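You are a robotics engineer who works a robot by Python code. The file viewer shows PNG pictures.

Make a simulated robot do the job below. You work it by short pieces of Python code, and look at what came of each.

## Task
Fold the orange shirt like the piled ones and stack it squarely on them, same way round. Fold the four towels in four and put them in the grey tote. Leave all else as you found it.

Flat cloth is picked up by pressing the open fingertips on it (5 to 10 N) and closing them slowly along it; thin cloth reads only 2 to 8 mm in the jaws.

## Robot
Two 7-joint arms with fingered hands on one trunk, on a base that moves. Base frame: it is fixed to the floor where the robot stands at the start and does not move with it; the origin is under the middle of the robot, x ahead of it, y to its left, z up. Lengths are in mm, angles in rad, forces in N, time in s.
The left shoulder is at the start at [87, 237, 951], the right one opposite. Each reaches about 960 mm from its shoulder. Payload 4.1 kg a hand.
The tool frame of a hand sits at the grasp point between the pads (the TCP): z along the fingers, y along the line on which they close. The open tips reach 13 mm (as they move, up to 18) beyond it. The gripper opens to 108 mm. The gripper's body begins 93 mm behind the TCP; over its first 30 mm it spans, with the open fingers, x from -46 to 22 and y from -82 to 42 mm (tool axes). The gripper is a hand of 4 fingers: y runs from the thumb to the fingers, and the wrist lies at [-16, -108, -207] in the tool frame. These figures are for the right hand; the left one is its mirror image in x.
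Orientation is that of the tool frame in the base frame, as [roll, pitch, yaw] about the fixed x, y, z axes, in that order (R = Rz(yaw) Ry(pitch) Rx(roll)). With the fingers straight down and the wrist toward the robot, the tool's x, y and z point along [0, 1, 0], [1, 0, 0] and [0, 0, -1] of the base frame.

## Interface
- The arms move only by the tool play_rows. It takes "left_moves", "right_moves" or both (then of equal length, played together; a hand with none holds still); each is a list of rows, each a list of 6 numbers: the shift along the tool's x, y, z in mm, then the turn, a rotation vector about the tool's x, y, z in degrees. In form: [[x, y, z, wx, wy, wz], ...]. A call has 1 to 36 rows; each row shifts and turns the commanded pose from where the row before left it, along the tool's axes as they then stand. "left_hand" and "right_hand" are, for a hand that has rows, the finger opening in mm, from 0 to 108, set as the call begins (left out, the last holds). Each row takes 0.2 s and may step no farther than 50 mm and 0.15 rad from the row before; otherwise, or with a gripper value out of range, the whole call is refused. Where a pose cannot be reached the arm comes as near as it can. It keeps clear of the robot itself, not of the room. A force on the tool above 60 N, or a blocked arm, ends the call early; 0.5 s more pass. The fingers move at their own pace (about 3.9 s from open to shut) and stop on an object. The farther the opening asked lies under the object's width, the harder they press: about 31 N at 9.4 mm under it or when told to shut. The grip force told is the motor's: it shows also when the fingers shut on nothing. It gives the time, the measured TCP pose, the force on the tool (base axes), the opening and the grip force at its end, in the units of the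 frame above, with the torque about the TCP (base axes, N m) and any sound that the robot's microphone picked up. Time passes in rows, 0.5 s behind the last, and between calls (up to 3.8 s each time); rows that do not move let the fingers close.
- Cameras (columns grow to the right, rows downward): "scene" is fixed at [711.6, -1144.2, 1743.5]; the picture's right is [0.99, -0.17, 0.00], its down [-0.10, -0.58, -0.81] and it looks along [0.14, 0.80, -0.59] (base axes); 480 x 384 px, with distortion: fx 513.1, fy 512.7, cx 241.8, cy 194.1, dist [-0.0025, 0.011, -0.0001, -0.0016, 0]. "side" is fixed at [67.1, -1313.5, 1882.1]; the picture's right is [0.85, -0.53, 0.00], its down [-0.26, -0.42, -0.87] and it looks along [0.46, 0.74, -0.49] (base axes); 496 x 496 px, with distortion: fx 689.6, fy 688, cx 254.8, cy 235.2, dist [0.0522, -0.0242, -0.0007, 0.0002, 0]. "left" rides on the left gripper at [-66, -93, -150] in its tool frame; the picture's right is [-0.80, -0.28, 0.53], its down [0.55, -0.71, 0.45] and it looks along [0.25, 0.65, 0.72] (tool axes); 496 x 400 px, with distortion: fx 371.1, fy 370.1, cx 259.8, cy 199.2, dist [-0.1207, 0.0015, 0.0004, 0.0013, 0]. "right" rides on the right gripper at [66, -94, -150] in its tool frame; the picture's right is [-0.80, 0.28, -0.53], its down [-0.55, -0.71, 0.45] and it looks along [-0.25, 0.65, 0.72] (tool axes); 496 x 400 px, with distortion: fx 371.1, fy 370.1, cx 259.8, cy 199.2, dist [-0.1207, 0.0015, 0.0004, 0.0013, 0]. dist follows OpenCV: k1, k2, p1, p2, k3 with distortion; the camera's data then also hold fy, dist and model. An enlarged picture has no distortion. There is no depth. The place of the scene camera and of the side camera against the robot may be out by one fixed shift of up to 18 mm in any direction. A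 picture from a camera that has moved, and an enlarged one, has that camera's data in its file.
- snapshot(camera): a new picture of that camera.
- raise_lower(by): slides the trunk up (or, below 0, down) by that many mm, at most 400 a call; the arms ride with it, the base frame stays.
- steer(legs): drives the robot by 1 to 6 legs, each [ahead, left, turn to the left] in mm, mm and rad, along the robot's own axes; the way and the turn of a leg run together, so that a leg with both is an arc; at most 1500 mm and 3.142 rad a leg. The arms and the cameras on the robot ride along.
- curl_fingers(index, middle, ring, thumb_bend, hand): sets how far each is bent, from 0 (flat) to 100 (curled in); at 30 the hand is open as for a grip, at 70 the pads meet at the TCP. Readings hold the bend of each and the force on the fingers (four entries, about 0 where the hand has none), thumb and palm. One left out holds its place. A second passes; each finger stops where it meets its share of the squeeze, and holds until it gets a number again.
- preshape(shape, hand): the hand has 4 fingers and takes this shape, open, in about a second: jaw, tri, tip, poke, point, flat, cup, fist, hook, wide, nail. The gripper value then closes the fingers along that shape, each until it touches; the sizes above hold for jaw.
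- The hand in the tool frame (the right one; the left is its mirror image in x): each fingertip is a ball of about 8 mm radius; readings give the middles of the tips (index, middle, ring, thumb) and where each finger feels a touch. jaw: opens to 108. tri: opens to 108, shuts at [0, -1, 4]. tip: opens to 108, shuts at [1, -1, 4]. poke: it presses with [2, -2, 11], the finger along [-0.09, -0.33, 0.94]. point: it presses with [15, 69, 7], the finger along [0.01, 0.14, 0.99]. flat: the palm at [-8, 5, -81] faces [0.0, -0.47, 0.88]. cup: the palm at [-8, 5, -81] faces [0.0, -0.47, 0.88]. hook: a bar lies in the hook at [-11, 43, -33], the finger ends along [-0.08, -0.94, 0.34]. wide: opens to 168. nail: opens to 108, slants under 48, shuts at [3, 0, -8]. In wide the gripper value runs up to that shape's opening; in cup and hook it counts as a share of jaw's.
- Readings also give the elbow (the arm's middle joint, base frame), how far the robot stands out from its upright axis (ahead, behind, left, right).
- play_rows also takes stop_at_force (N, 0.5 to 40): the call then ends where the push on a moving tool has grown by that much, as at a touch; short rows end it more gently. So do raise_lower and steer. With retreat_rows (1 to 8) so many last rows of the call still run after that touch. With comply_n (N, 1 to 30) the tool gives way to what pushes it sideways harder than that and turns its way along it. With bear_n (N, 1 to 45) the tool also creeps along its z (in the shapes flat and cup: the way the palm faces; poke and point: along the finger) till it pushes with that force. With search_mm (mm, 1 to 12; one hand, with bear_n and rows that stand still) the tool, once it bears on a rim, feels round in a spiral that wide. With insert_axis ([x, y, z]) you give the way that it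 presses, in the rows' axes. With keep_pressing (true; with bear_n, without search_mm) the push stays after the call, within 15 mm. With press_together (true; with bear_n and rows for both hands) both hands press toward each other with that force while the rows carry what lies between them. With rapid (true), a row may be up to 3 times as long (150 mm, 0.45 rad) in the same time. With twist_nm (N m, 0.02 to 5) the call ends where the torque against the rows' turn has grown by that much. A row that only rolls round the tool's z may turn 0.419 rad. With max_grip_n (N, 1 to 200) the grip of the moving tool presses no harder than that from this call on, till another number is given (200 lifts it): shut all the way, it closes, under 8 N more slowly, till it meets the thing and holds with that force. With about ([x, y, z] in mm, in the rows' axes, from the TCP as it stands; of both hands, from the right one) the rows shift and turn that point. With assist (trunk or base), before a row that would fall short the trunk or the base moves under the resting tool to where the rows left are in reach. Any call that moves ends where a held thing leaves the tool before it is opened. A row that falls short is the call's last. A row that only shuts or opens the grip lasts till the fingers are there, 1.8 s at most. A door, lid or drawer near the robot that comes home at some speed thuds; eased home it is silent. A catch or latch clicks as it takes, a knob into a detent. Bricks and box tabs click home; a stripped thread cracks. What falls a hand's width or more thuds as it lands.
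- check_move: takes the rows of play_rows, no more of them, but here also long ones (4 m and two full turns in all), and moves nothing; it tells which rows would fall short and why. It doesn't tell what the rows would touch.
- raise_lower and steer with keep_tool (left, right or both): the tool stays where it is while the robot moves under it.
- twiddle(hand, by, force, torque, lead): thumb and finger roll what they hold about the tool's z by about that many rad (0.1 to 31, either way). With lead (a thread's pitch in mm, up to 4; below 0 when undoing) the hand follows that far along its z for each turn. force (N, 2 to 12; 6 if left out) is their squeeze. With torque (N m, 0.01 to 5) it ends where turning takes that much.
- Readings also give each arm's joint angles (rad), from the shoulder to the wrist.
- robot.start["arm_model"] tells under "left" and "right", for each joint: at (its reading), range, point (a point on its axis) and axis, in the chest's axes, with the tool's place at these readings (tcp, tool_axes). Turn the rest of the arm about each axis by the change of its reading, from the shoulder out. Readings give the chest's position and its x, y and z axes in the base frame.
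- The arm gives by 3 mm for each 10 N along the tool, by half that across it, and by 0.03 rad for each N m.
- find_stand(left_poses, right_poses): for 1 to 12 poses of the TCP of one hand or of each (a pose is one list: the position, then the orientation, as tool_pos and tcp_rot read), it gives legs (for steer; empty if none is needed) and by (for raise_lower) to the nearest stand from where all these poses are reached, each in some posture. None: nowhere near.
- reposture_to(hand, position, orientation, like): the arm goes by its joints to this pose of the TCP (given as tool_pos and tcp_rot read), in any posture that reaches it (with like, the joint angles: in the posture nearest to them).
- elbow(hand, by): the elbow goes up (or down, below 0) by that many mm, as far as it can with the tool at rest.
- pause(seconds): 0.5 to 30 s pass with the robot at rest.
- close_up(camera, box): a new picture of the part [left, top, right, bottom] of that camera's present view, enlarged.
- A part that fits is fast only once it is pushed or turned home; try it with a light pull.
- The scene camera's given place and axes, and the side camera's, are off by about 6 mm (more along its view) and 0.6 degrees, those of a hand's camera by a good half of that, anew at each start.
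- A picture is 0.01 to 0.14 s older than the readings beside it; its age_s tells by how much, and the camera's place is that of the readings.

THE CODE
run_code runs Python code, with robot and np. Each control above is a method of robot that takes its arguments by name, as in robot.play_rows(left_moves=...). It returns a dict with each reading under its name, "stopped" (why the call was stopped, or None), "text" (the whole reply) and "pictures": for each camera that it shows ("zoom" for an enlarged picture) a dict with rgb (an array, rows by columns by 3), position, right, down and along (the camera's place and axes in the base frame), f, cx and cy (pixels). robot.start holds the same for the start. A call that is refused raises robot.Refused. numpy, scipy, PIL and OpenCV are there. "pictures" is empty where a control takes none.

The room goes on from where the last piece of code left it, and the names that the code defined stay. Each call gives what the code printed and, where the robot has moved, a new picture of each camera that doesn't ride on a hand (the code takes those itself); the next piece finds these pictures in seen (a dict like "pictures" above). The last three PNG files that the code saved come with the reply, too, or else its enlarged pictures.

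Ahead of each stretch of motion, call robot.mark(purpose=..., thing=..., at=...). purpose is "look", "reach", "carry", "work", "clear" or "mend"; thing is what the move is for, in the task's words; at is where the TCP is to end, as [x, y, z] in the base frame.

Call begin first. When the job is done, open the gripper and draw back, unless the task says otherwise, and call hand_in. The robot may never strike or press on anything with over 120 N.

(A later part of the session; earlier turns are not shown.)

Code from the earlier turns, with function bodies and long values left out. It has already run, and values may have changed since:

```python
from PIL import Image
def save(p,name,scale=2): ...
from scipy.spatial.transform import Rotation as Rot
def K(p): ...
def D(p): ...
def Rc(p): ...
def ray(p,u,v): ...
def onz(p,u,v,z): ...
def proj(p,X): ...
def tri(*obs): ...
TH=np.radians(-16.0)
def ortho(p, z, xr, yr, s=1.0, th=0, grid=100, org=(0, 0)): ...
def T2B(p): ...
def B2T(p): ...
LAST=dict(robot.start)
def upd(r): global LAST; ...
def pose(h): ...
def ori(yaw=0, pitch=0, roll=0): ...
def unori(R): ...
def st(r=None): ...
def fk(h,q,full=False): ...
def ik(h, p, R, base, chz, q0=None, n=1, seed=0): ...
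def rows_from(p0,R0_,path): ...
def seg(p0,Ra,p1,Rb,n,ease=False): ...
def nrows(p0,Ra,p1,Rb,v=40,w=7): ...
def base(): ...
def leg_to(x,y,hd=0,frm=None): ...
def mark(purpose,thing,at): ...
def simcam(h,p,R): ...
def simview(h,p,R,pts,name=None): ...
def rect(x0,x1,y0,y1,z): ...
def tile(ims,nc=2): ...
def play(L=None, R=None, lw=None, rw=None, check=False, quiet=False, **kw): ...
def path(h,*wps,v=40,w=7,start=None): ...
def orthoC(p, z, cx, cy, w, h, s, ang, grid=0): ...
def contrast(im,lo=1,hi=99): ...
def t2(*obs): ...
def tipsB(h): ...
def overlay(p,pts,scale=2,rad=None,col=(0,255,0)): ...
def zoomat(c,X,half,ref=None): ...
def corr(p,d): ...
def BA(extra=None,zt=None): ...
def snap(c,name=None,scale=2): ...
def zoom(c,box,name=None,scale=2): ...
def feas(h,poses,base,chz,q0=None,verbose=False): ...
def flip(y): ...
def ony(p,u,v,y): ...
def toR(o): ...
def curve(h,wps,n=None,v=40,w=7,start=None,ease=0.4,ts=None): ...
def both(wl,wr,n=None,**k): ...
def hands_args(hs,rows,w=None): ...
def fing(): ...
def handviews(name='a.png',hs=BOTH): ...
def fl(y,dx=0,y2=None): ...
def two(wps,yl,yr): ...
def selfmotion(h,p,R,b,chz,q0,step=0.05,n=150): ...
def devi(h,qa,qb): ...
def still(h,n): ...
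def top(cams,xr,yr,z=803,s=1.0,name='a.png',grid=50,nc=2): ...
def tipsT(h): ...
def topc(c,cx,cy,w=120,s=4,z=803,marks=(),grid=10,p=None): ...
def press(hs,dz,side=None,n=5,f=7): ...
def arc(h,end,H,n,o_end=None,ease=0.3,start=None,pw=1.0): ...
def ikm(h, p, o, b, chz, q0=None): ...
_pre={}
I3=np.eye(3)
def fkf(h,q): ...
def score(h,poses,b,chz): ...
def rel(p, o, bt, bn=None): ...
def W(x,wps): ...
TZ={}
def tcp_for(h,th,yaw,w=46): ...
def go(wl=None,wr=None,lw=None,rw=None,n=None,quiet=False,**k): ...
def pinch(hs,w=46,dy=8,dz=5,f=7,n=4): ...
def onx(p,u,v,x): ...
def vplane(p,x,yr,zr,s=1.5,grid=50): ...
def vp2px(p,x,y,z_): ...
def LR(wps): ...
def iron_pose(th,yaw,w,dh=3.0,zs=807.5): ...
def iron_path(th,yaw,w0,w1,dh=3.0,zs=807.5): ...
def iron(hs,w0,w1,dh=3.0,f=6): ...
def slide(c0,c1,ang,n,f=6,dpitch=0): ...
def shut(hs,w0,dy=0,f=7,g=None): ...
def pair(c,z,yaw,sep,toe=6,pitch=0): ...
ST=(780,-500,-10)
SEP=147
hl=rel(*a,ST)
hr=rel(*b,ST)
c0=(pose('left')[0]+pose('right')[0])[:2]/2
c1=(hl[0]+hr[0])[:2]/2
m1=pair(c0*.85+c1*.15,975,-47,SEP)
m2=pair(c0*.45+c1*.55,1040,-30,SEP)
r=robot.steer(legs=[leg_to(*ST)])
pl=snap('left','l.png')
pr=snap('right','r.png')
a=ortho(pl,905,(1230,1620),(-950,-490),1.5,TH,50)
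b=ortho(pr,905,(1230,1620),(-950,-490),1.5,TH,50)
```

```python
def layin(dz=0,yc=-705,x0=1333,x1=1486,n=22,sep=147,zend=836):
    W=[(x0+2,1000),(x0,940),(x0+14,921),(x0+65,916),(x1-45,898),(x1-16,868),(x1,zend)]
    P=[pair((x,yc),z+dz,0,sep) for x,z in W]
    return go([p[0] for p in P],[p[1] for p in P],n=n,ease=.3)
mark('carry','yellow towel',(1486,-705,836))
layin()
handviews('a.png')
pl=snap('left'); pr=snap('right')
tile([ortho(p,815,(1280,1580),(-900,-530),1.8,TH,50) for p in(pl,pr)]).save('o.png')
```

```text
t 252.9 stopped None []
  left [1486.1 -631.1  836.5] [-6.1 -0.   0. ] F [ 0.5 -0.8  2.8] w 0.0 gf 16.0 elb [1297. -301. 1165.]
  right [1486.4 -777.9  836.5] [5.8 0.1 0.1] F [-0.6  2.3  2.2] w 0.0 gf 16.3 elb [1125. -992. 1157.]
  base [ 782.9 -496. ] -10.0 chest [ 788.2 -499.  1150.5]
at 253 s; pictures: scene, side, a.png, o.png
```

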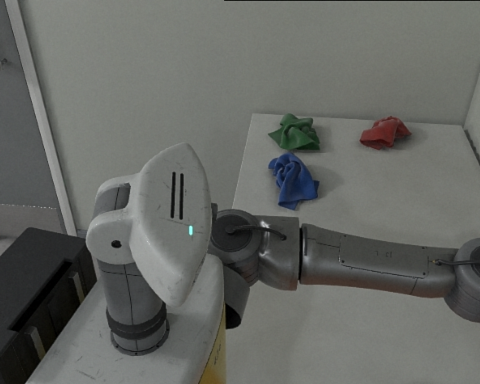

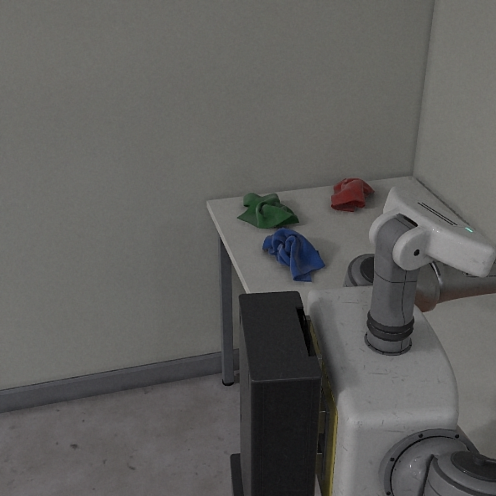

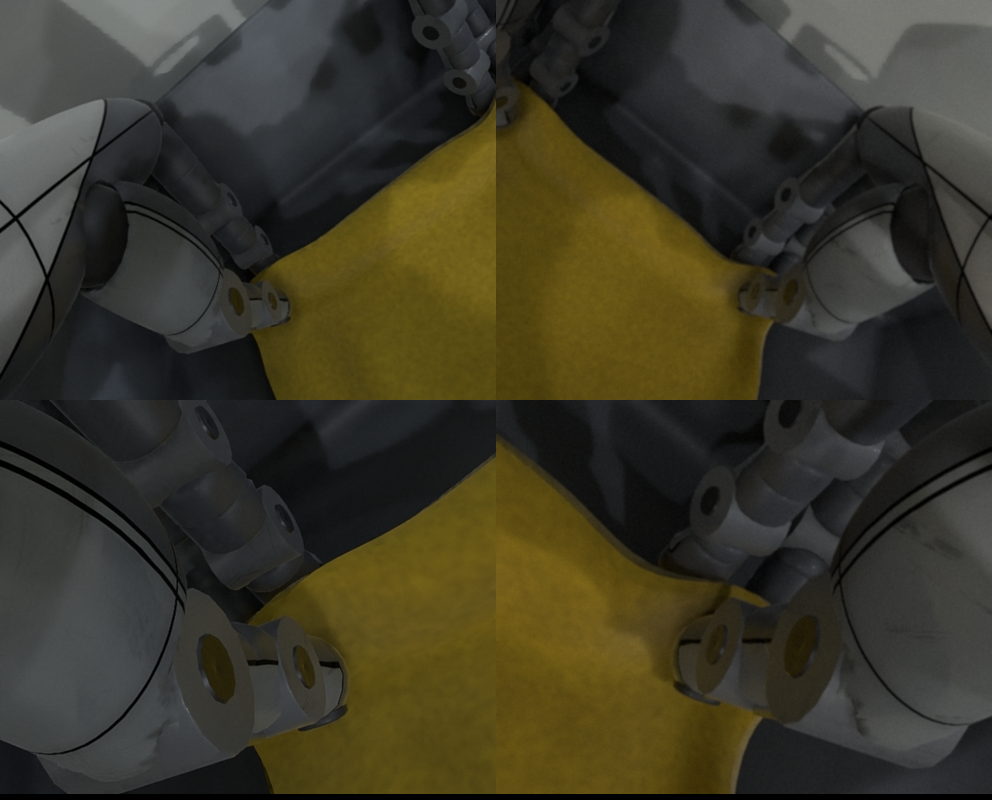

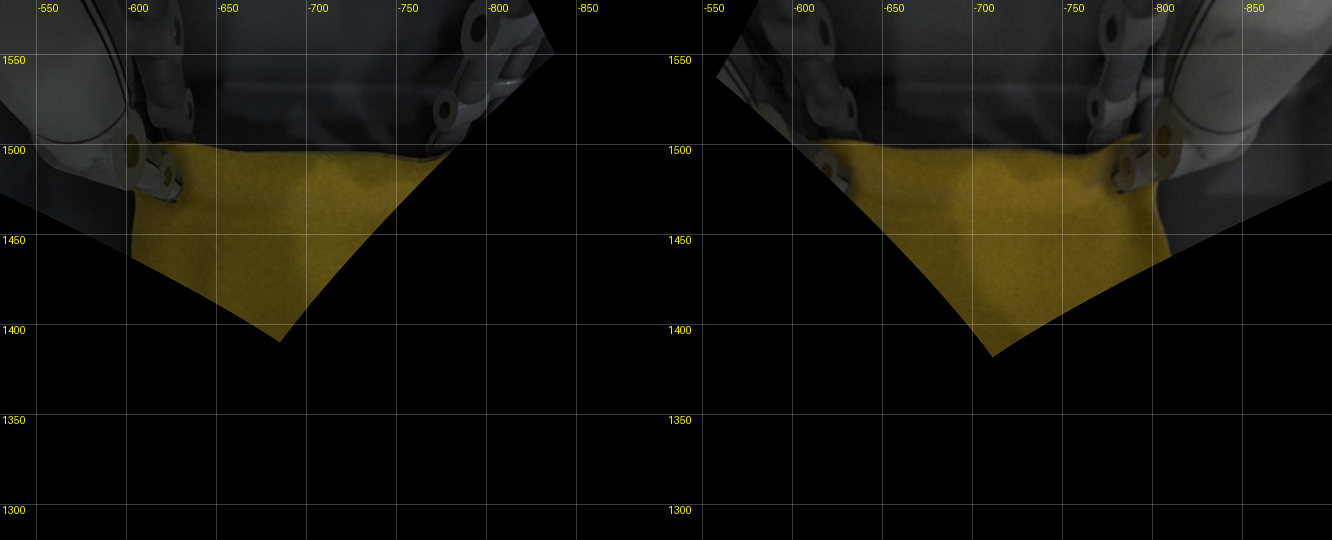

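```python
def letgo(yc=-705,x1=1486,z0=836,sep=147,w=34,zt=1010,xt=1335):
    W=[(x1+1,z0+3),(x1+3,z0+14),(x1-2,z0+60),(x1-60,zt-25),(xt,zt)]
    P=[pair((x,yc),z,0,sep+(0 if i<2 else 10)) for i,(x,z) in enumerate(W)]
    L,R=both([p[0] for p in P],[p[1] for p in P],n=16,ts=[0,.28,.42,.58,.78,1],ease=0.1)
    c=robot.check_move(left_moves=rows_from(*pose('left'),L),right_moves=rows_from(*pose('right'),R))
    if 'every row' not in c['text']: print(c['text']); return
    return play(L,R,lw=w,rw=w)
mark('clear','yellow towel',(1335,-705,1010))
letgo()
pl=snap('left','l.png'); pr=snap('right','r.png')
tile([ortho(p,818,(1280,1580),(-900,-530),1.8,TH,50) for p in(pl,pr)]).save('o.png')
```

```text
t 257.8 stopped None []
  left [1333.7 -626.9 1009.6] [-6.1 -0.   0.1] F [0.2 0.4 0.6] w 36.3 gf 0.1 elb [1279. -277. 1290.]
  right [1334.6 -784.  1009.8] [6.3 0.  0.2] F [-1.5  0.1  0.7] w 35.9 gf 0.0 elb [ 1017. -1065.  1269.]
  base [ 782.9 -496. ] -10.0 chest [ 787.2 -499.4 1149.2]
at 258 s; pictures: scene, side, l.png, r.png, o.png
```

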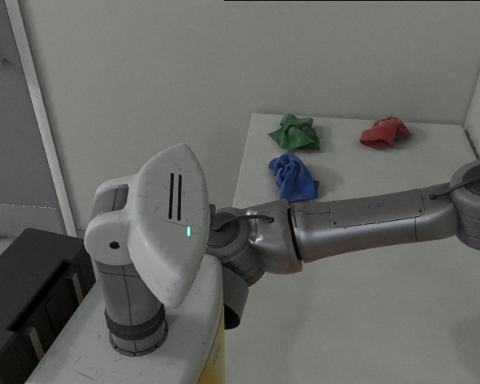

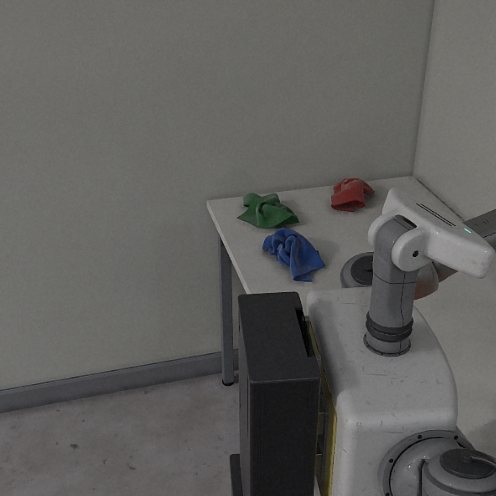

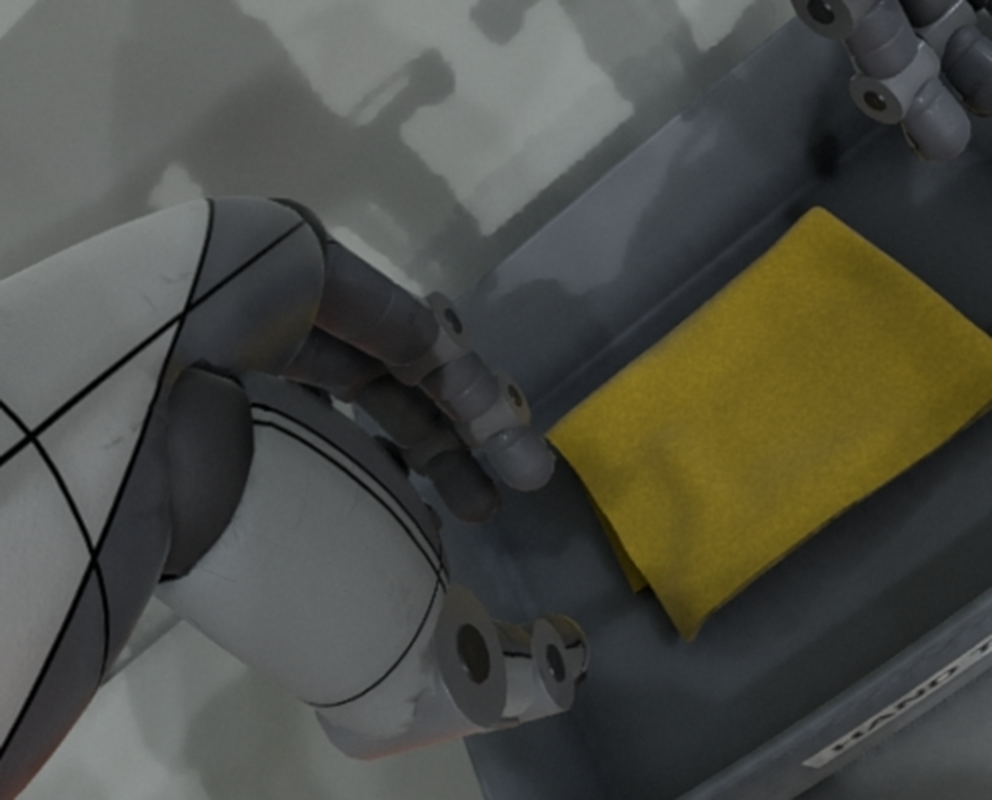

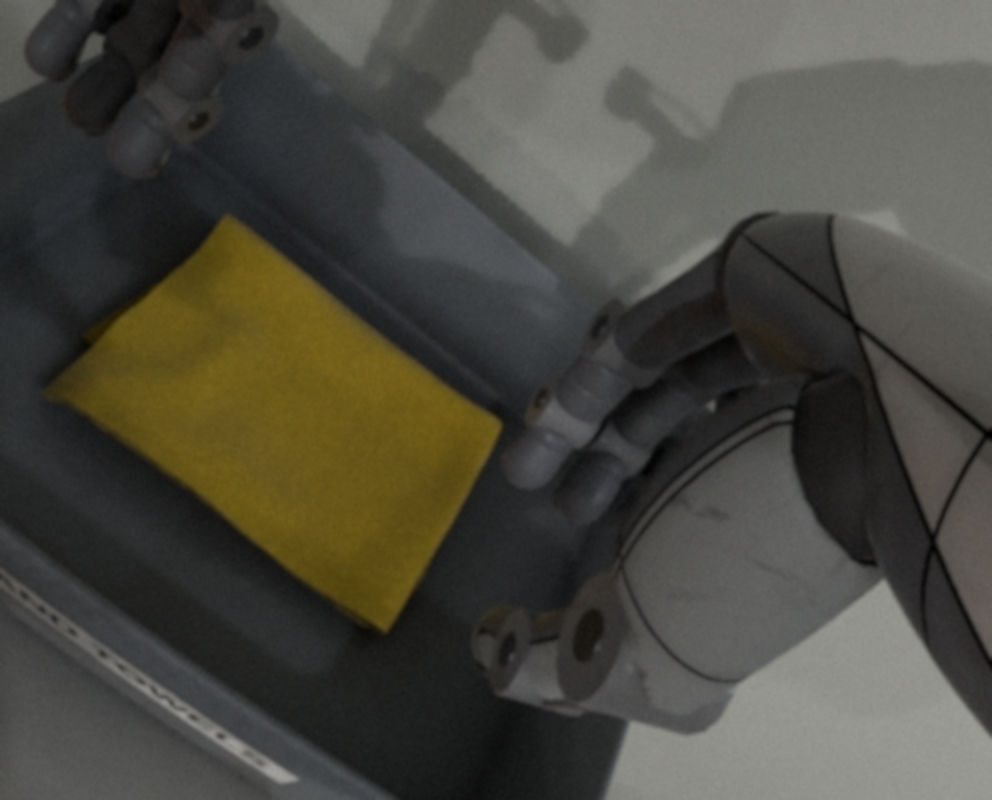

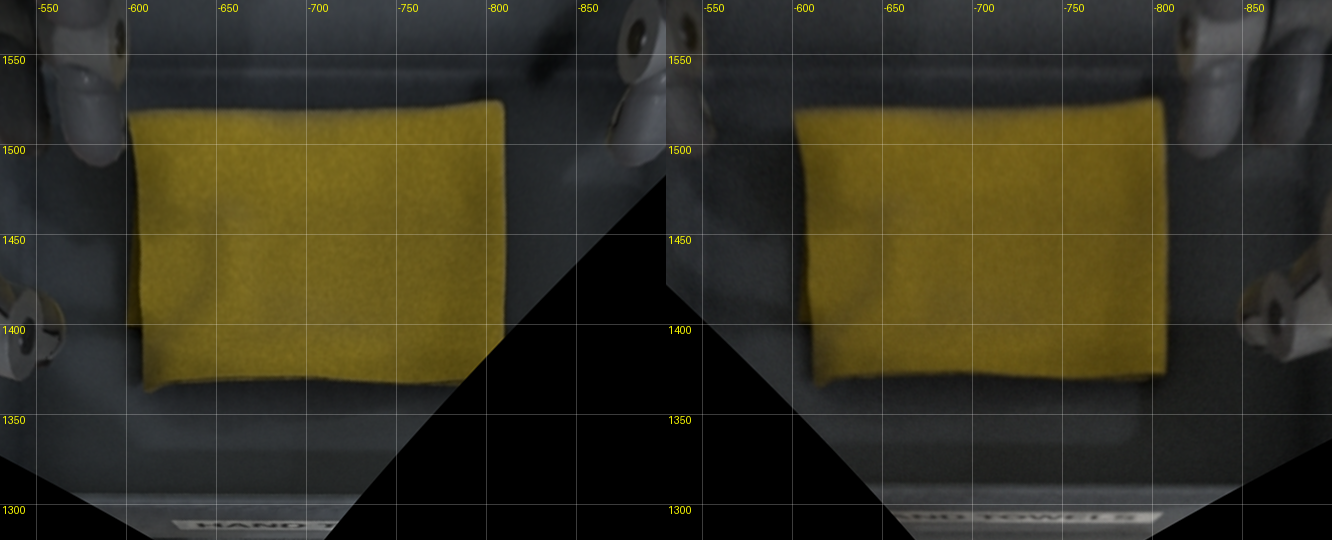

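```python
print(t2((pl,818,207),(pr,501,424)),t2((pl,549,437),(pr,230,214)),t2((pl,690,640),(pr,48,393)),t2((pl,637,592),(pr,84,336)))
zb=zoom('scene',[256,145,336,213],'b1.png'); zb2=zoom('side',[250,215,335,300],'b2.png')
```

```text
(array([1495.2, -796.8,  850.3]), [0.6, 0.6]) (array([1515.1, -602.8,  819.5]), [2.2, 2.2]) (array([1372. , -608.6,  801. ]), [2.8, 2.8]) (array([1415.1, -594.1,  787.7]), [1.6, 1.6])
at 258 s; pictures: b1.png, b2.png
```

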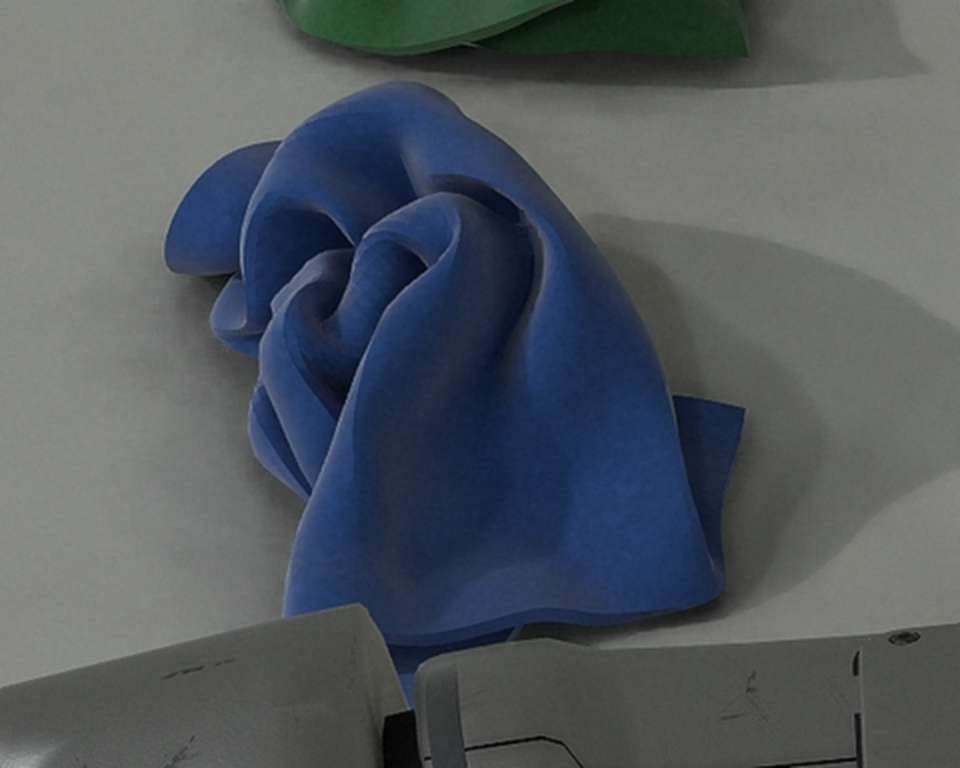

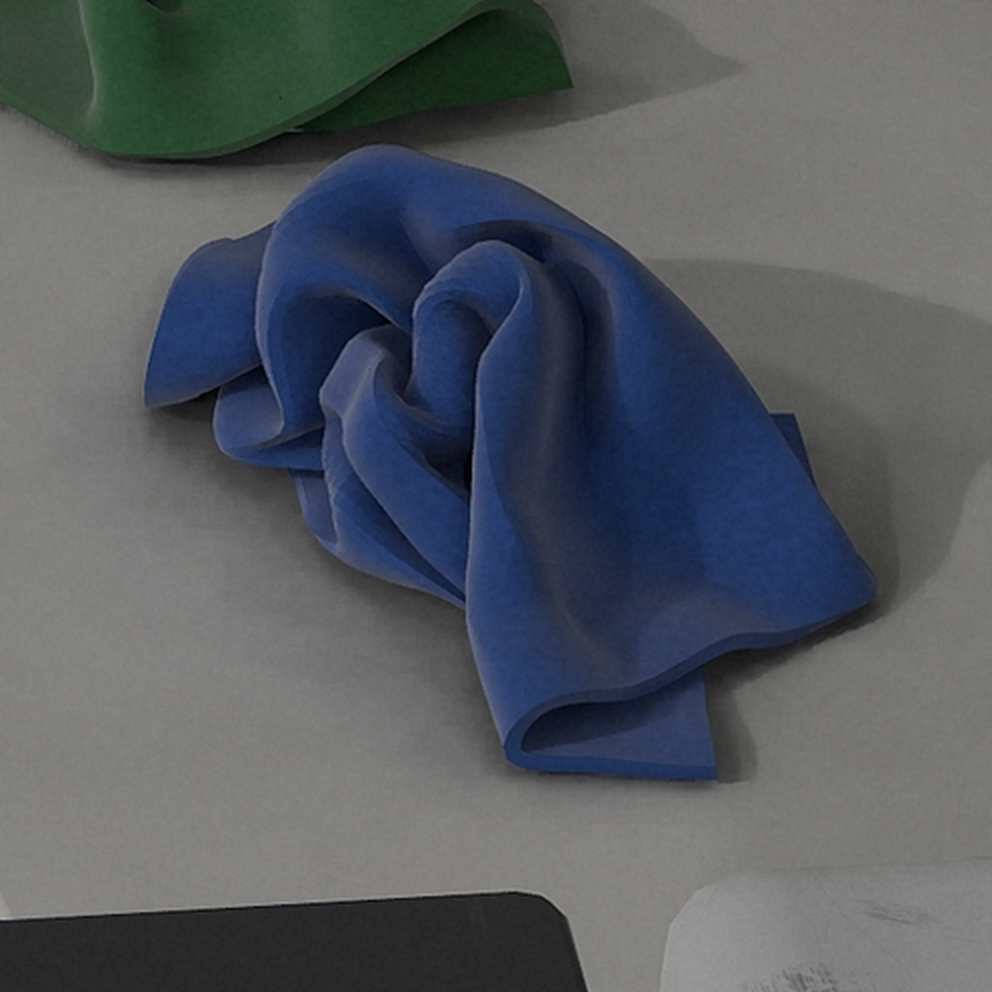

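```python
print('B',t2((zb,745,408),(zb2,793,415)), B2T(onz(zb,(745-.5)/2,(408-.5)/2,803)).round(), B2T(onz(zb2,(793-.5)/2,(415-.5)/2,803)).round())
print('A',B2T(onz(zb2,(717-.5)/2,(776-.5)/2,802)).round())
print('C',t2((zb,168,268),(zb2,147,403)))
print('bend',t2((zb,722,592),(zb2,876,595)),'top',t2((zb,450,193),(zb2,495,240)),t2((zb,400,82),(zb2,380,146)))
z1=zoom('scene',[292,165,328,201],'b1.png')
zg=zoom('side',[228,172,308,252],'g2.png'); zg1=zoom('scene',[258,102,330,160],'g1.png')
```

```text
B (array([1103.6,  442.1,  806.9]), [0.3, 0.3]) [1104.  448.  803.] [1106.  448.  803.]
A [1029.  292.  802.]
C (array([940.2, 484.6, 812.9]), [0.7, 0.7])
bend (array([1097. ,  363.5,  800.5]), [0.9, 0.9]) top (array([1017.9,  436.1,  875.7]), [0.3, 0.3]) (array([1002.5,  484.3,  879.9]), [0.5, 0.5])
at 258 s; pictures: b1.png, g2.png, g1.png
```

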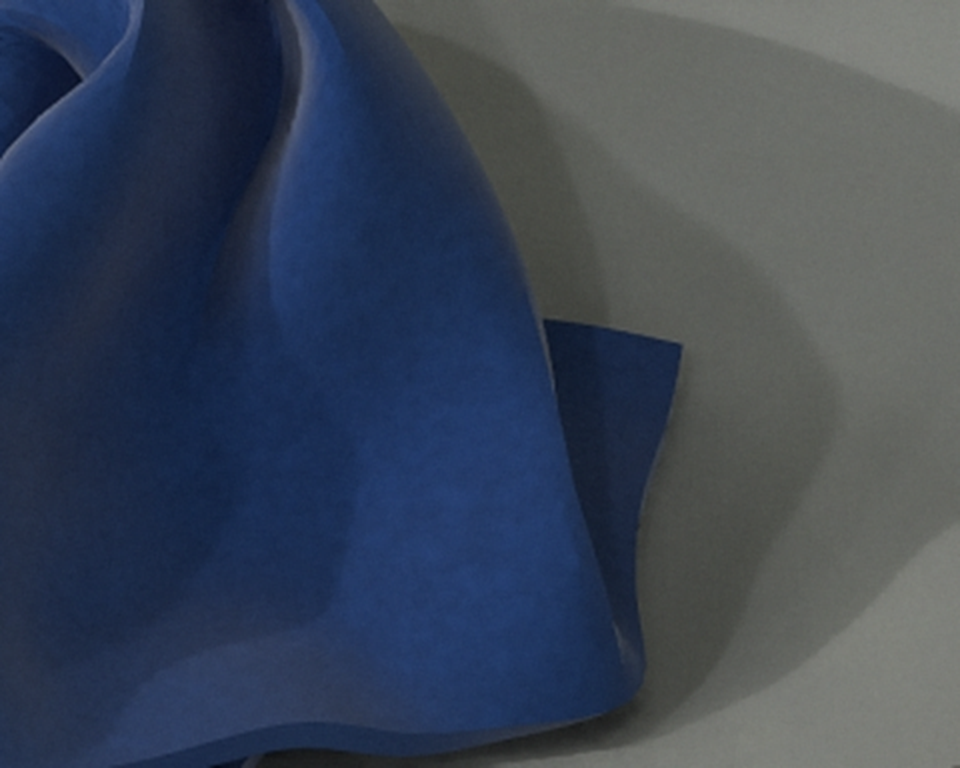

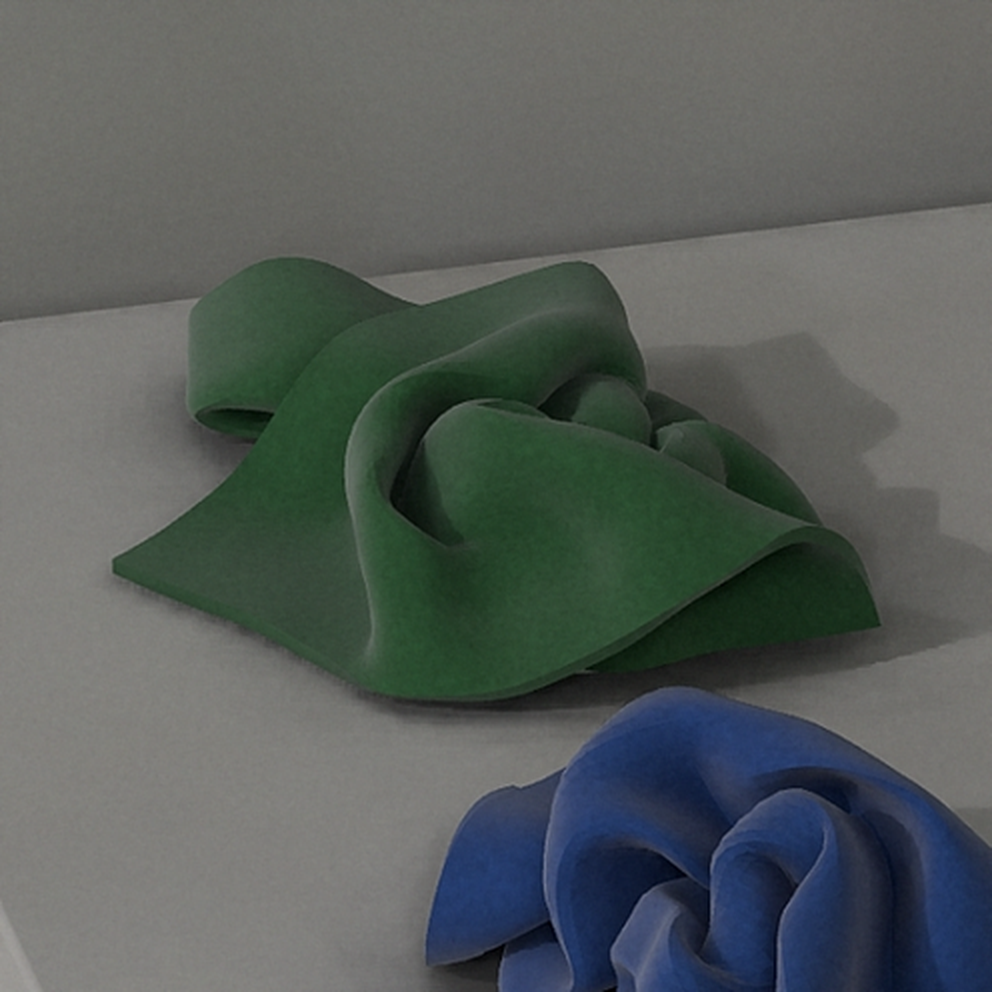

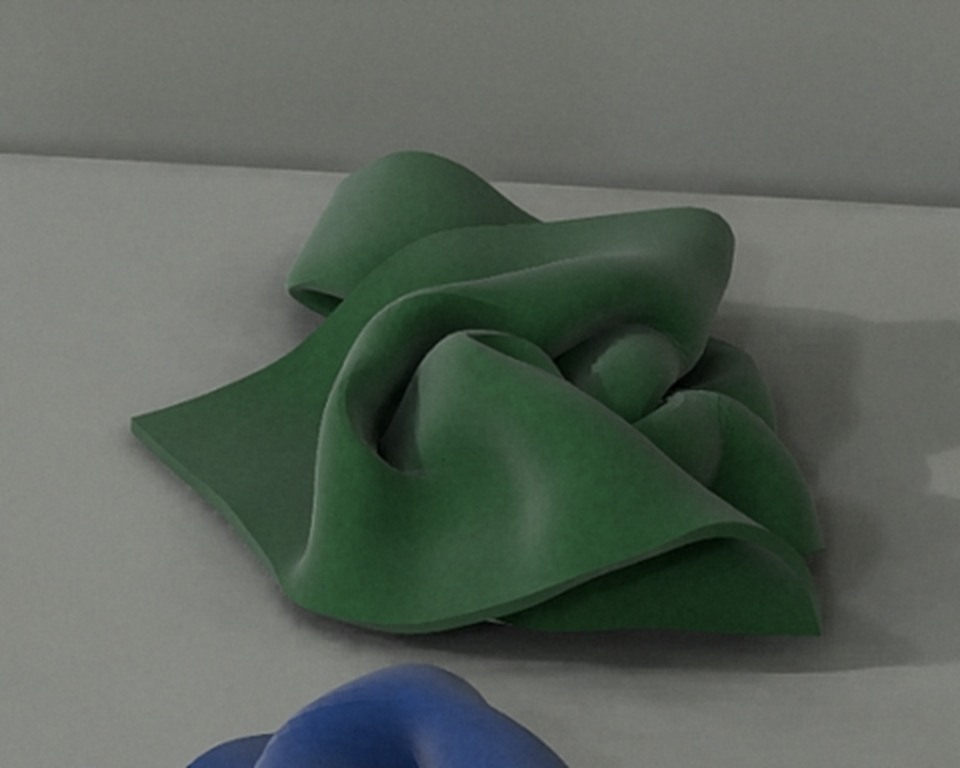

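```python
def jpts(h,q,b,chz):
    Ks,K2,ps,at,tcp,A=_pre[h]; R=I3;t=np.zeros(3); d=np.array(q)-at; s=np.sin(d);c=1-np.cos(d); P=[]
    for i in range(7):
        P.append(R@ps[i]+t); Ri=I3+s[i]*Ks[i]+c[i]*K2[i]; t=t+R@(ps[i]-Ri@ps[i]); R=R@Ri
    P.append(R@tcp+t)
    return Rot.from_euler('z',b[2],degrees=True).apply(np.array(P))+[b[0],b[1],chz]
print(jpts('left',LAST['left_joint angles'],base(),1149).round())
def sc2(h,poses,b,chz=1148):
    q=None;o_=[]
    for p,o in poses:
        e,m,q=ikm(h,p,o,b,chz,q); o_.append((round(float(m if e<2 else -e/100),2),jpts(h,q,b,chz)[3].round().astype(int).tolist(),round(float(q[1]),2)))
    return o_
for S in[(600,250,-15),(600,300,-15),(620,250,0),(600,200,0),(580,300,-10)]:
    print(S,sc2('left',[((1095,435,950),(35,0)),((1095,435,816),(35,0))],S))
```

```text
[[ 877. -345. 1150.]
 [ 909. -284. 1175.]
 [1018. -272. 1211.]
 [1275. -277. 1292.]
 [1294. -385. 1288.]
 [1220. -596. 1220.]
 [1253. -600. 1176.]
 [1327. -624. 1014.]]
(600, 250, -15) [(0.1, [1022, 696, 1274], 1.39), (0.18, [1074, 645, 1218], 1.17)]
(600, 300, -15) [(0.16, [1060, 679, 1300], 1.2), (0.24, [1104, 626, 1227], 0.99)]
(620, 250, 0) [(0.24, [1008, 690, 1291], 1.04), (0.31, [1043, 669, 1192], 0.88)]
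(600, 200, 0) [(0.26, [950, 697, 1264], 1.2), (0.32, [976, 687, 1165], 1.06)]
(580, 300, -10) [(0.28, [1025, 683, 1303], 1.1), (0.35, [1060, 663, 1197], 0.95)]
at 258 s; pictures: none, as the robot has not moved
```

```python
S1=(580,290,-10)
hl=rel((1078,420,945),(35,0),S1)
print(hl[0],unori(hl[1]))
# right-hand in-air poses for later
for p,o in[((1110,60,1010),(-10,0,50)),((1140,230,950),(-10,0,60)),((1140,200,1080),(-10,0,30)),((1150,90,1215),(-5,0,0))]:
    print(sc2('right',[(p,o)],S1))
print(sc2('left',[((1095,435,816),(35,0)),((1130,380,1000),(20,0)),((1160,300,1200),(-10,0)),((1160,300,1260),(-10,0))],S1))
mark('reach','blue towel',(1078,420,945))
go([hl],None,lw=36,v=35)
r=robot.steer(legs=[leg_to(*S1)]); st(r)
pl=snap('left','l.png'); ortho(pl,804,(1000,1200),(340,560),4,TH,20).save('o.png')
```

```text
[1280.84522878 -365.61361177  945.        ] [35. -0.  0.]
[(0.49, [740, -322, 1117], 1.3)]
[(0.5, [835, -216, 967], 0.76)]
[(0.55, [918, -206, 1173], 0.87)]
[(0.34, [900, -192, 1301], 0.96)]
[(0.34, [1053, 671, 1186], 0.99), (0.39, [1026, 679, 1294], 1.11), (0.42, [1019, 657, 1335], 1.07), (0.41, [1000, 649, 1375], 1.07)]
t 260.0 stopped None []
  left [1280.  -366.3  944.2] [35.4 -0.1 -0.4] F [ 0.5 -1.1  1.1] w 37.4 gf 0.0 elb [1241. -106. 1263.]
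  right [1334.9 -783.6 1010. ] [6.3 0.  0.1] F [-1.6 -0.   0.7] w 35.9 gf 0.1 elb [ 1017. -1065.  1269.]
  base [ 782.9 -496. ] -10.0 chest [ 787.2 -498.6 1149.2]
t 264.7 stopped None []
  left [1081.   405.3  944.9] [34.9 -0.1 -0.2] F [ 1.7 -0.4  1.7] w 37.4 gf 0.1 elb [1044.  665. 1264.]
  right [1131.7  -13.  1010.4] [ 5.8 -0.  -0.2] F [-1.8 -0.4 -0.1] w 35.9 gf 0.1 elb [ 812. -292. 1269.]
  base [583.4 280.5] -10.4 chest [ 586.8  277.3 1149.2]
at 265 s; pictures: scene, side, l.png, o.png
```

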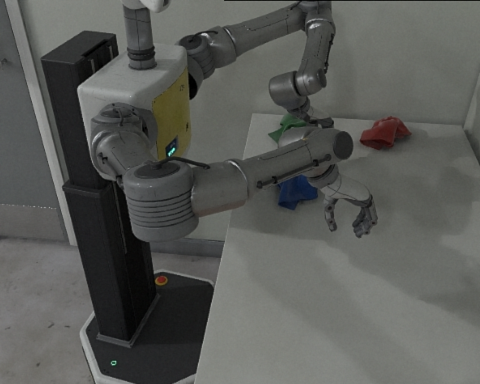

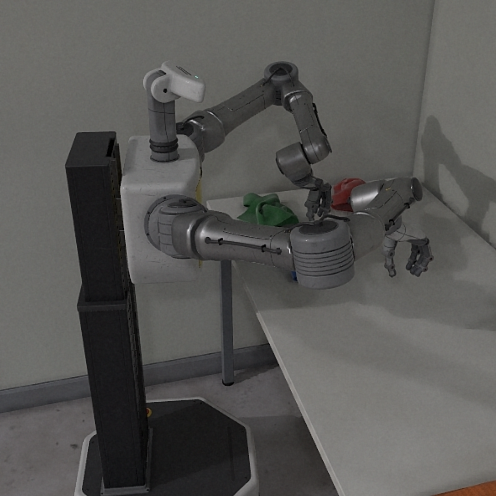

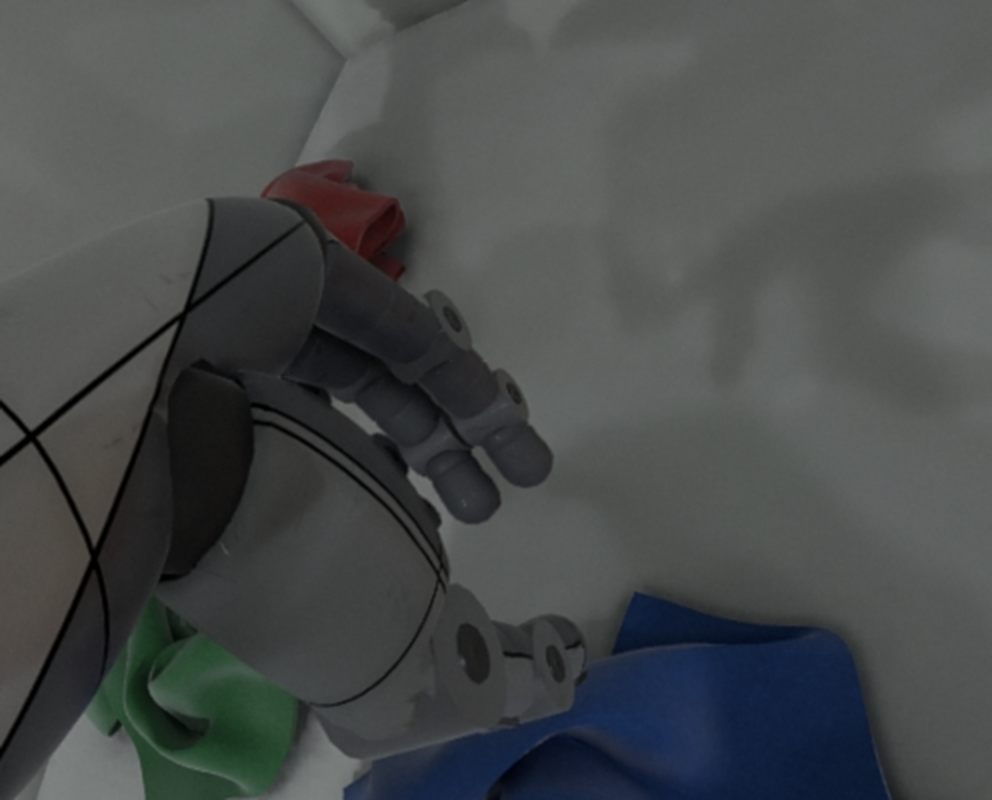

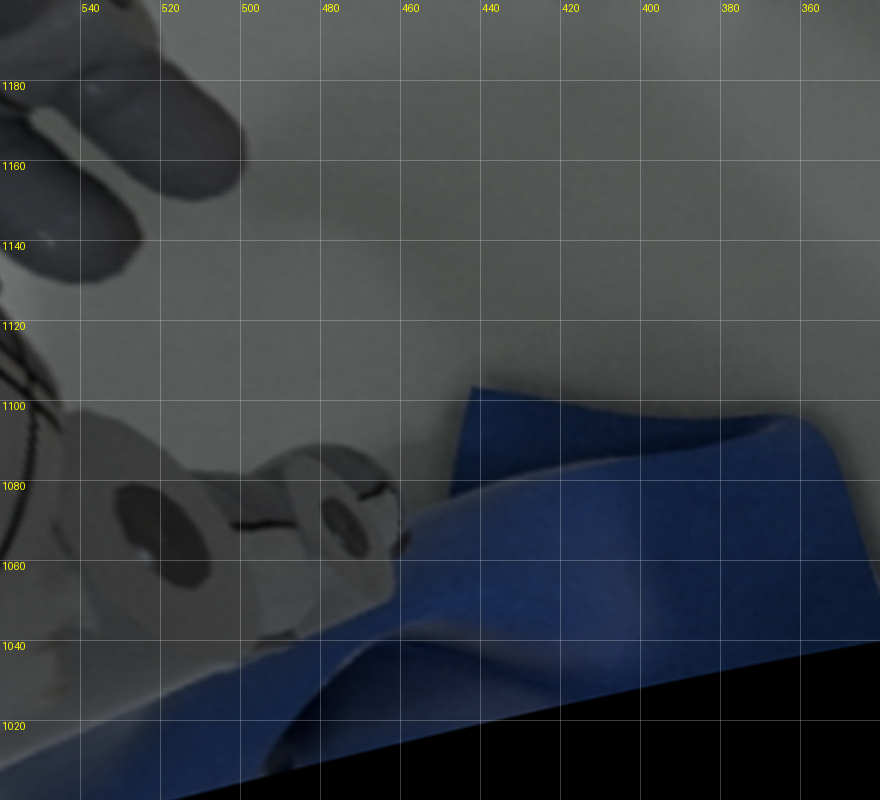

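```python
pr=snap('right'); zs=zoom('scene',[265,165,325,213],'b1.png')
zl=zoom('left',[280,270,460,400],'l.png')
Image.fromarray(pr['rgb']).save('r.png')
for nm,uv,z in[('foldbot',(520,762),802),('longedge',(703,668),804)]:
    print(nm,B2T(onz(zb2,uv[0]/2,uv[1]/2,z)).round())
print(TZ.keys())
```

```text
foldbot [985. 311. 802.]
longedge [1041.  336.  804.]
dict_keys(['blue', 'yellow', 'green', 'red'])
at 265 s; pictures: b1.png, l.png, r.png
```

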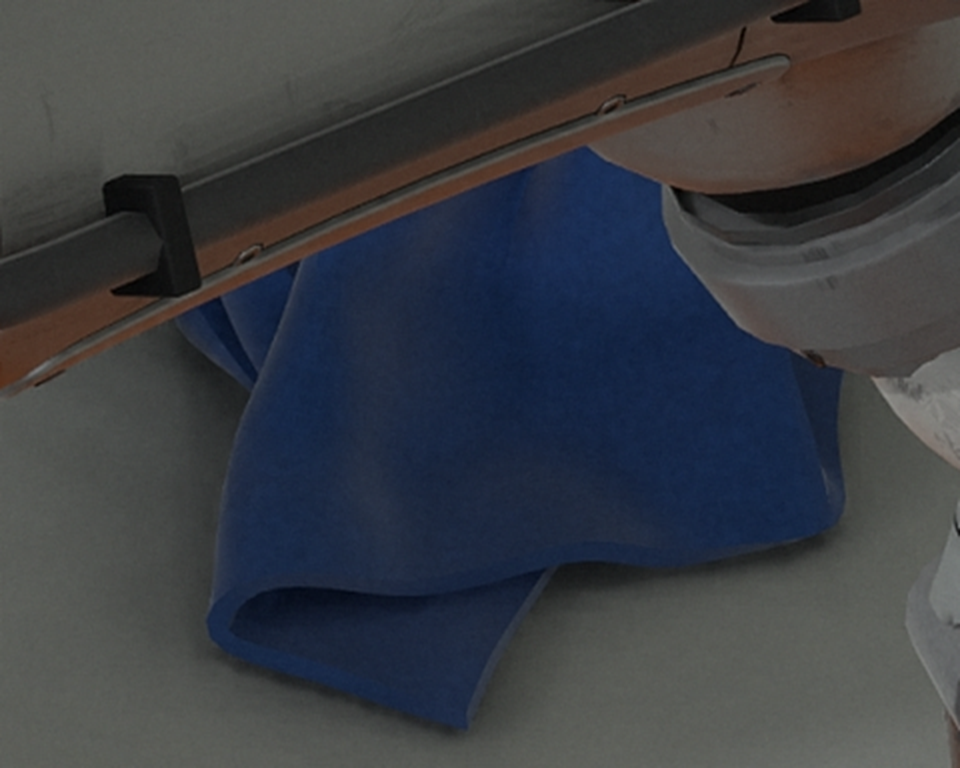

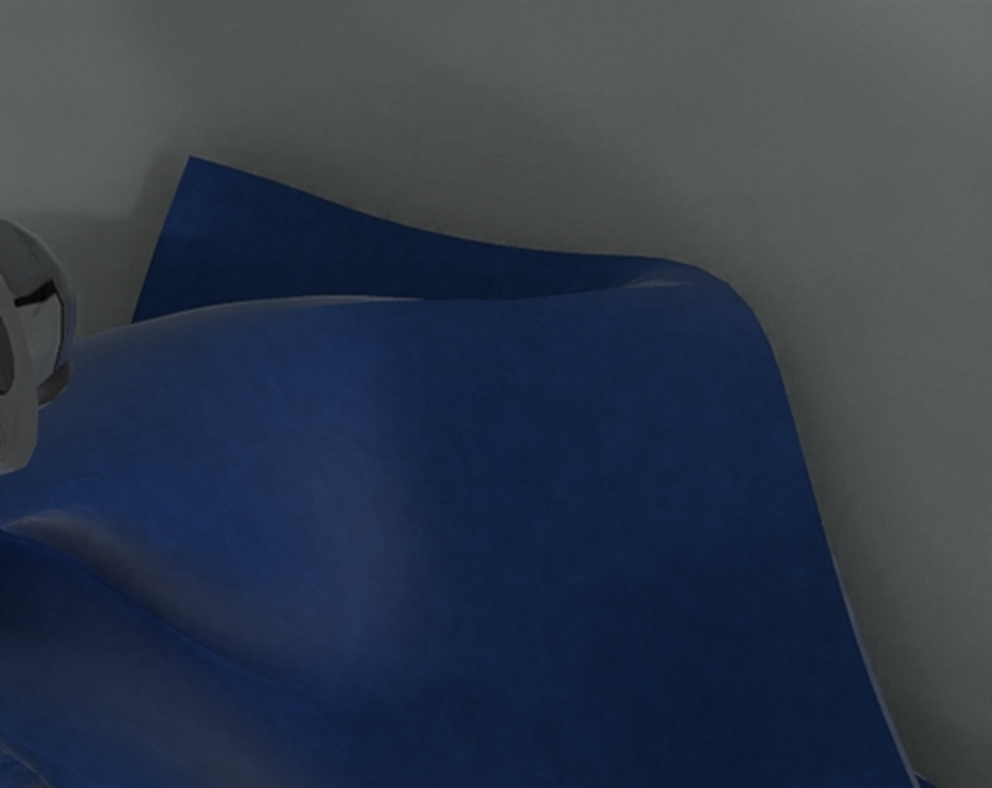

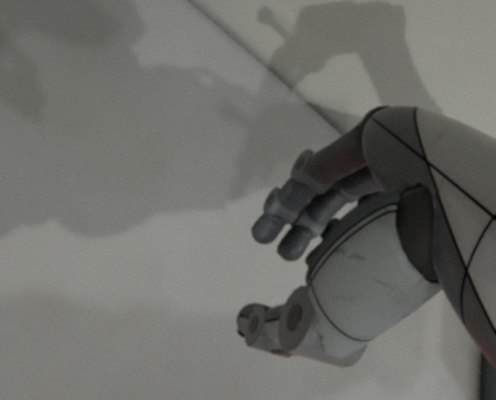

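```python
Bc=np.array([1103,442.]); yw=33; u=np.array([np.cos(np.radians(yw)),np.sin(np.radians(yw))])
T=Bc-21*u
mark('reach','blue towel',(*T,815))
go([((*(T+20*u),880),(yw,0)),((*(T+18*u),830),(yw,0)),((*(T+8*u),823),(yw,0)),((*T,822),(yw,0))],None,lw=34,n=11,ts=[0,.35,.68,.85,1])
press(['left'],6,n=4); fing()
pl=snap('left'); zl=zoom('left',[170,190,370,350],'l.png'); topc('left',1085,425,120,6,marks=tipsT('left')).save('o.png')
```

```text
t 267.8 stopped None []
  left [1086.5  429.8  821.6] [33.2  0.   0. ] F [ 1.4 -0.   1.3] w 33.3 gf 0.1 elb [1053.  673. 1182.]
  right [1131.9  -13.3 1010.2] [ 5.8 -0.  -0.2] F [-1.4 -0.6 -0.4] w 35.9 gf 0.1 elb [ 812. -292. 1269.]
  base [583.4 280.4] -10.4 chest [ 587.   276.8 1149.2]
t 269.2 stopped None []
  left [1085.8  429.7  817.5] [33.2 -0.2  0. ] F [1.4 0.2 7.9] w 33.3 gf 0.1 elb [1053.  673. 1179.]
  right [1131.6  -13.4 1010.2] [ 5.8 -0.  -0.2] F [-1.1 -0.4  0. ] w 35.9 gf 0.1 elb [ 812. -292. 1269.]
  base [583.4 280.4] -10.4 chest [ 586.4  276.8 1149.2]
  left ff [0.0, 0.1, 0.0, 0.0, 0.0, 0.0] tips [[-8.3, 25.2, 4.2], [10.7, 24.8, 3.4], [27.9, 24.8, 0.2], [2.3, -25.7, 3.2]]
  right ff [0.0, 0.1, 0.0, 0.0, 0.0, 0.0] tips [[8.8, 25.5, 4.1], [-10.5, 24.9, 4.4], [-26.7, 25.2, -0.2], [-2.1, -25.2, 3.1]]
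at 269 s; pictures: scene, side, l.png, o.png
```

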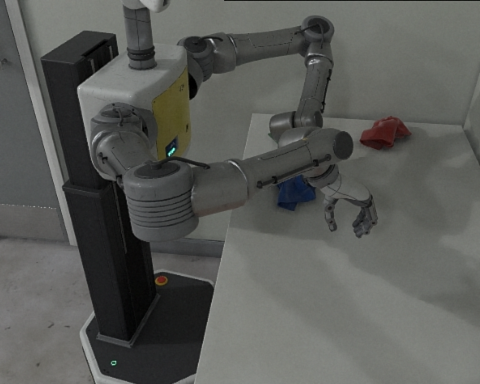

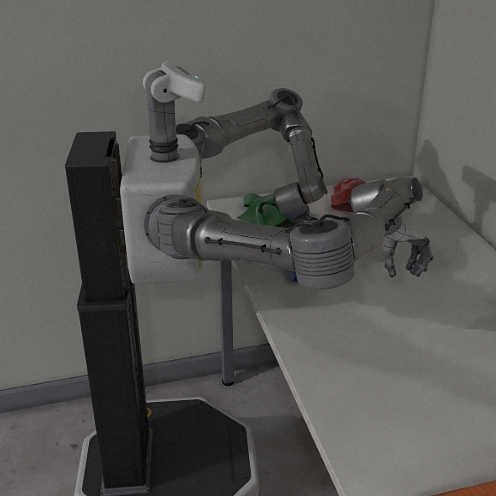

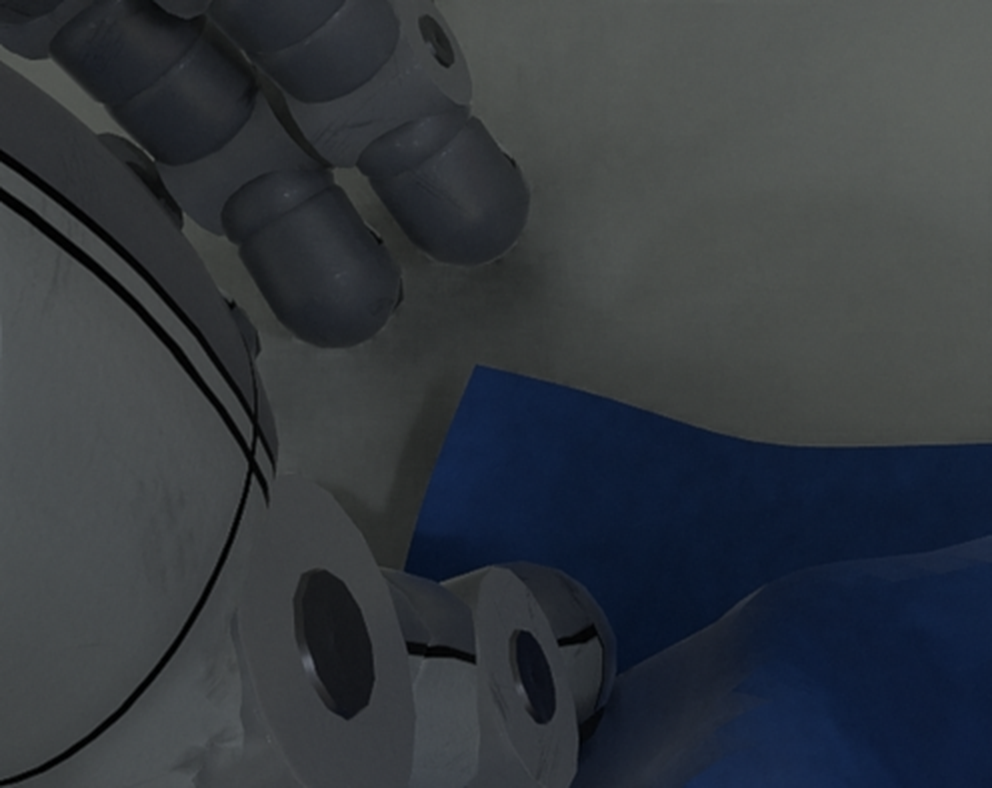

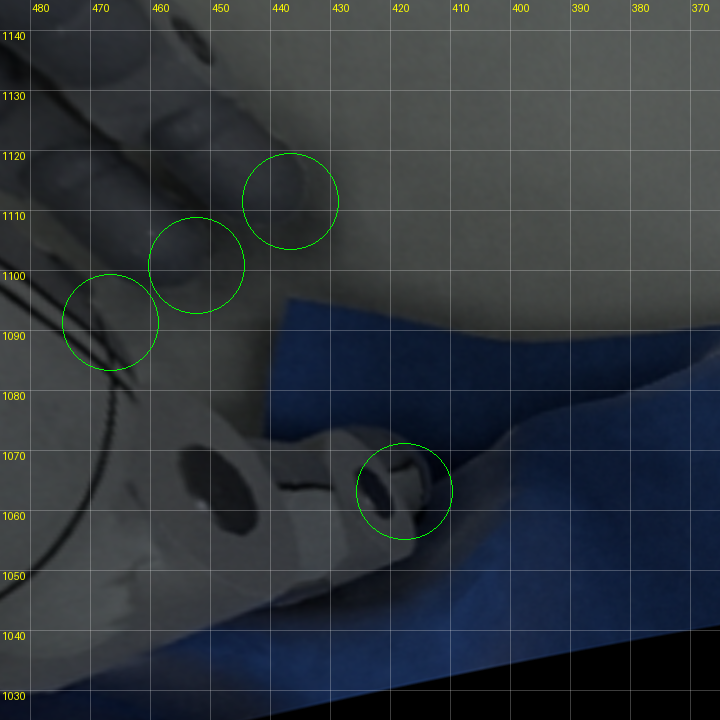

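```python
mark('work','blue towel',(*T,817))
p,R=pose('left'); c=p+R.apply([2.3,-25.7,3.2])
pa=[]
for k in(0.5,1,1):
    Rk=ori(33.2,-6.5*k); pa.append((c-Rk.apply([2.3,-25.7,3.2]),Rk))
play(pa,None,bear_n=7)
p,R=pose('left'); pa=[(p,ori(33.2,unori(R)[1]-3.5*min(1,(i+1)/6))) for i in range(8)]
play(pa,None,lw=0,bear_n=7,max_grip_n=20); fing()
zl=zoom('left',[170,190,370,350],'l.png')
```

```text
t 270.2 stopped None []
  left [1086.7  430.1  815.5] [33.1 -6.2 -0.1] F [1.5 0.1 5.7] w 34.0 gf 0.0 elb [1041.  693. 1185.]
  right [1131.8  -13.2 1010.2] [ 5.8 -0.  -0.2] F [-1.2 -0.1 -0.1] w 35.9 gf 0.2 elb [ 812. -292. 1269.]
  base [583.5 280.4] -10.4 chest [ 586.8  277.  1149.2]
t 272.3 stopped None []
  left [1085.9  429.9  815.8] [32.9 -9.9  0.1] F [-19.7 -12.7  30.5] w 0.0 gf 19.6 elb [1035.  704. 1188.]
  right [1131.4  -13.5 1010.3] [ 5.8 -0.  -0.2] F [-0.8 -1.2 -0.4] w 35.9 gf 0.1 elb [ 812. -292. 1269.]
  base [583.4 280.4] -10.4 chest [ 586.1  276.7 1149.2]
  left ff [0.0, 0.0, 0.1, 0.0, 0.0, 0.0] tips [[-8.7, 1.9, 4.0], [8.9, 7.3, 7.2], [27.3, 1.0, 0.3], [-0.7, -9.8, 4.6]]
  right ff [0.1, 0.0, 0.1, 0.0, 0.0, 0.0] tips [[8.8, 25.5, 4.1], [-10.5, 24.9, 4.4], [-26.7, 25.2, -0.2], [-2.1, -25.2, 3.1]]
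at 273 s; pictures: scene, side, l.png
```

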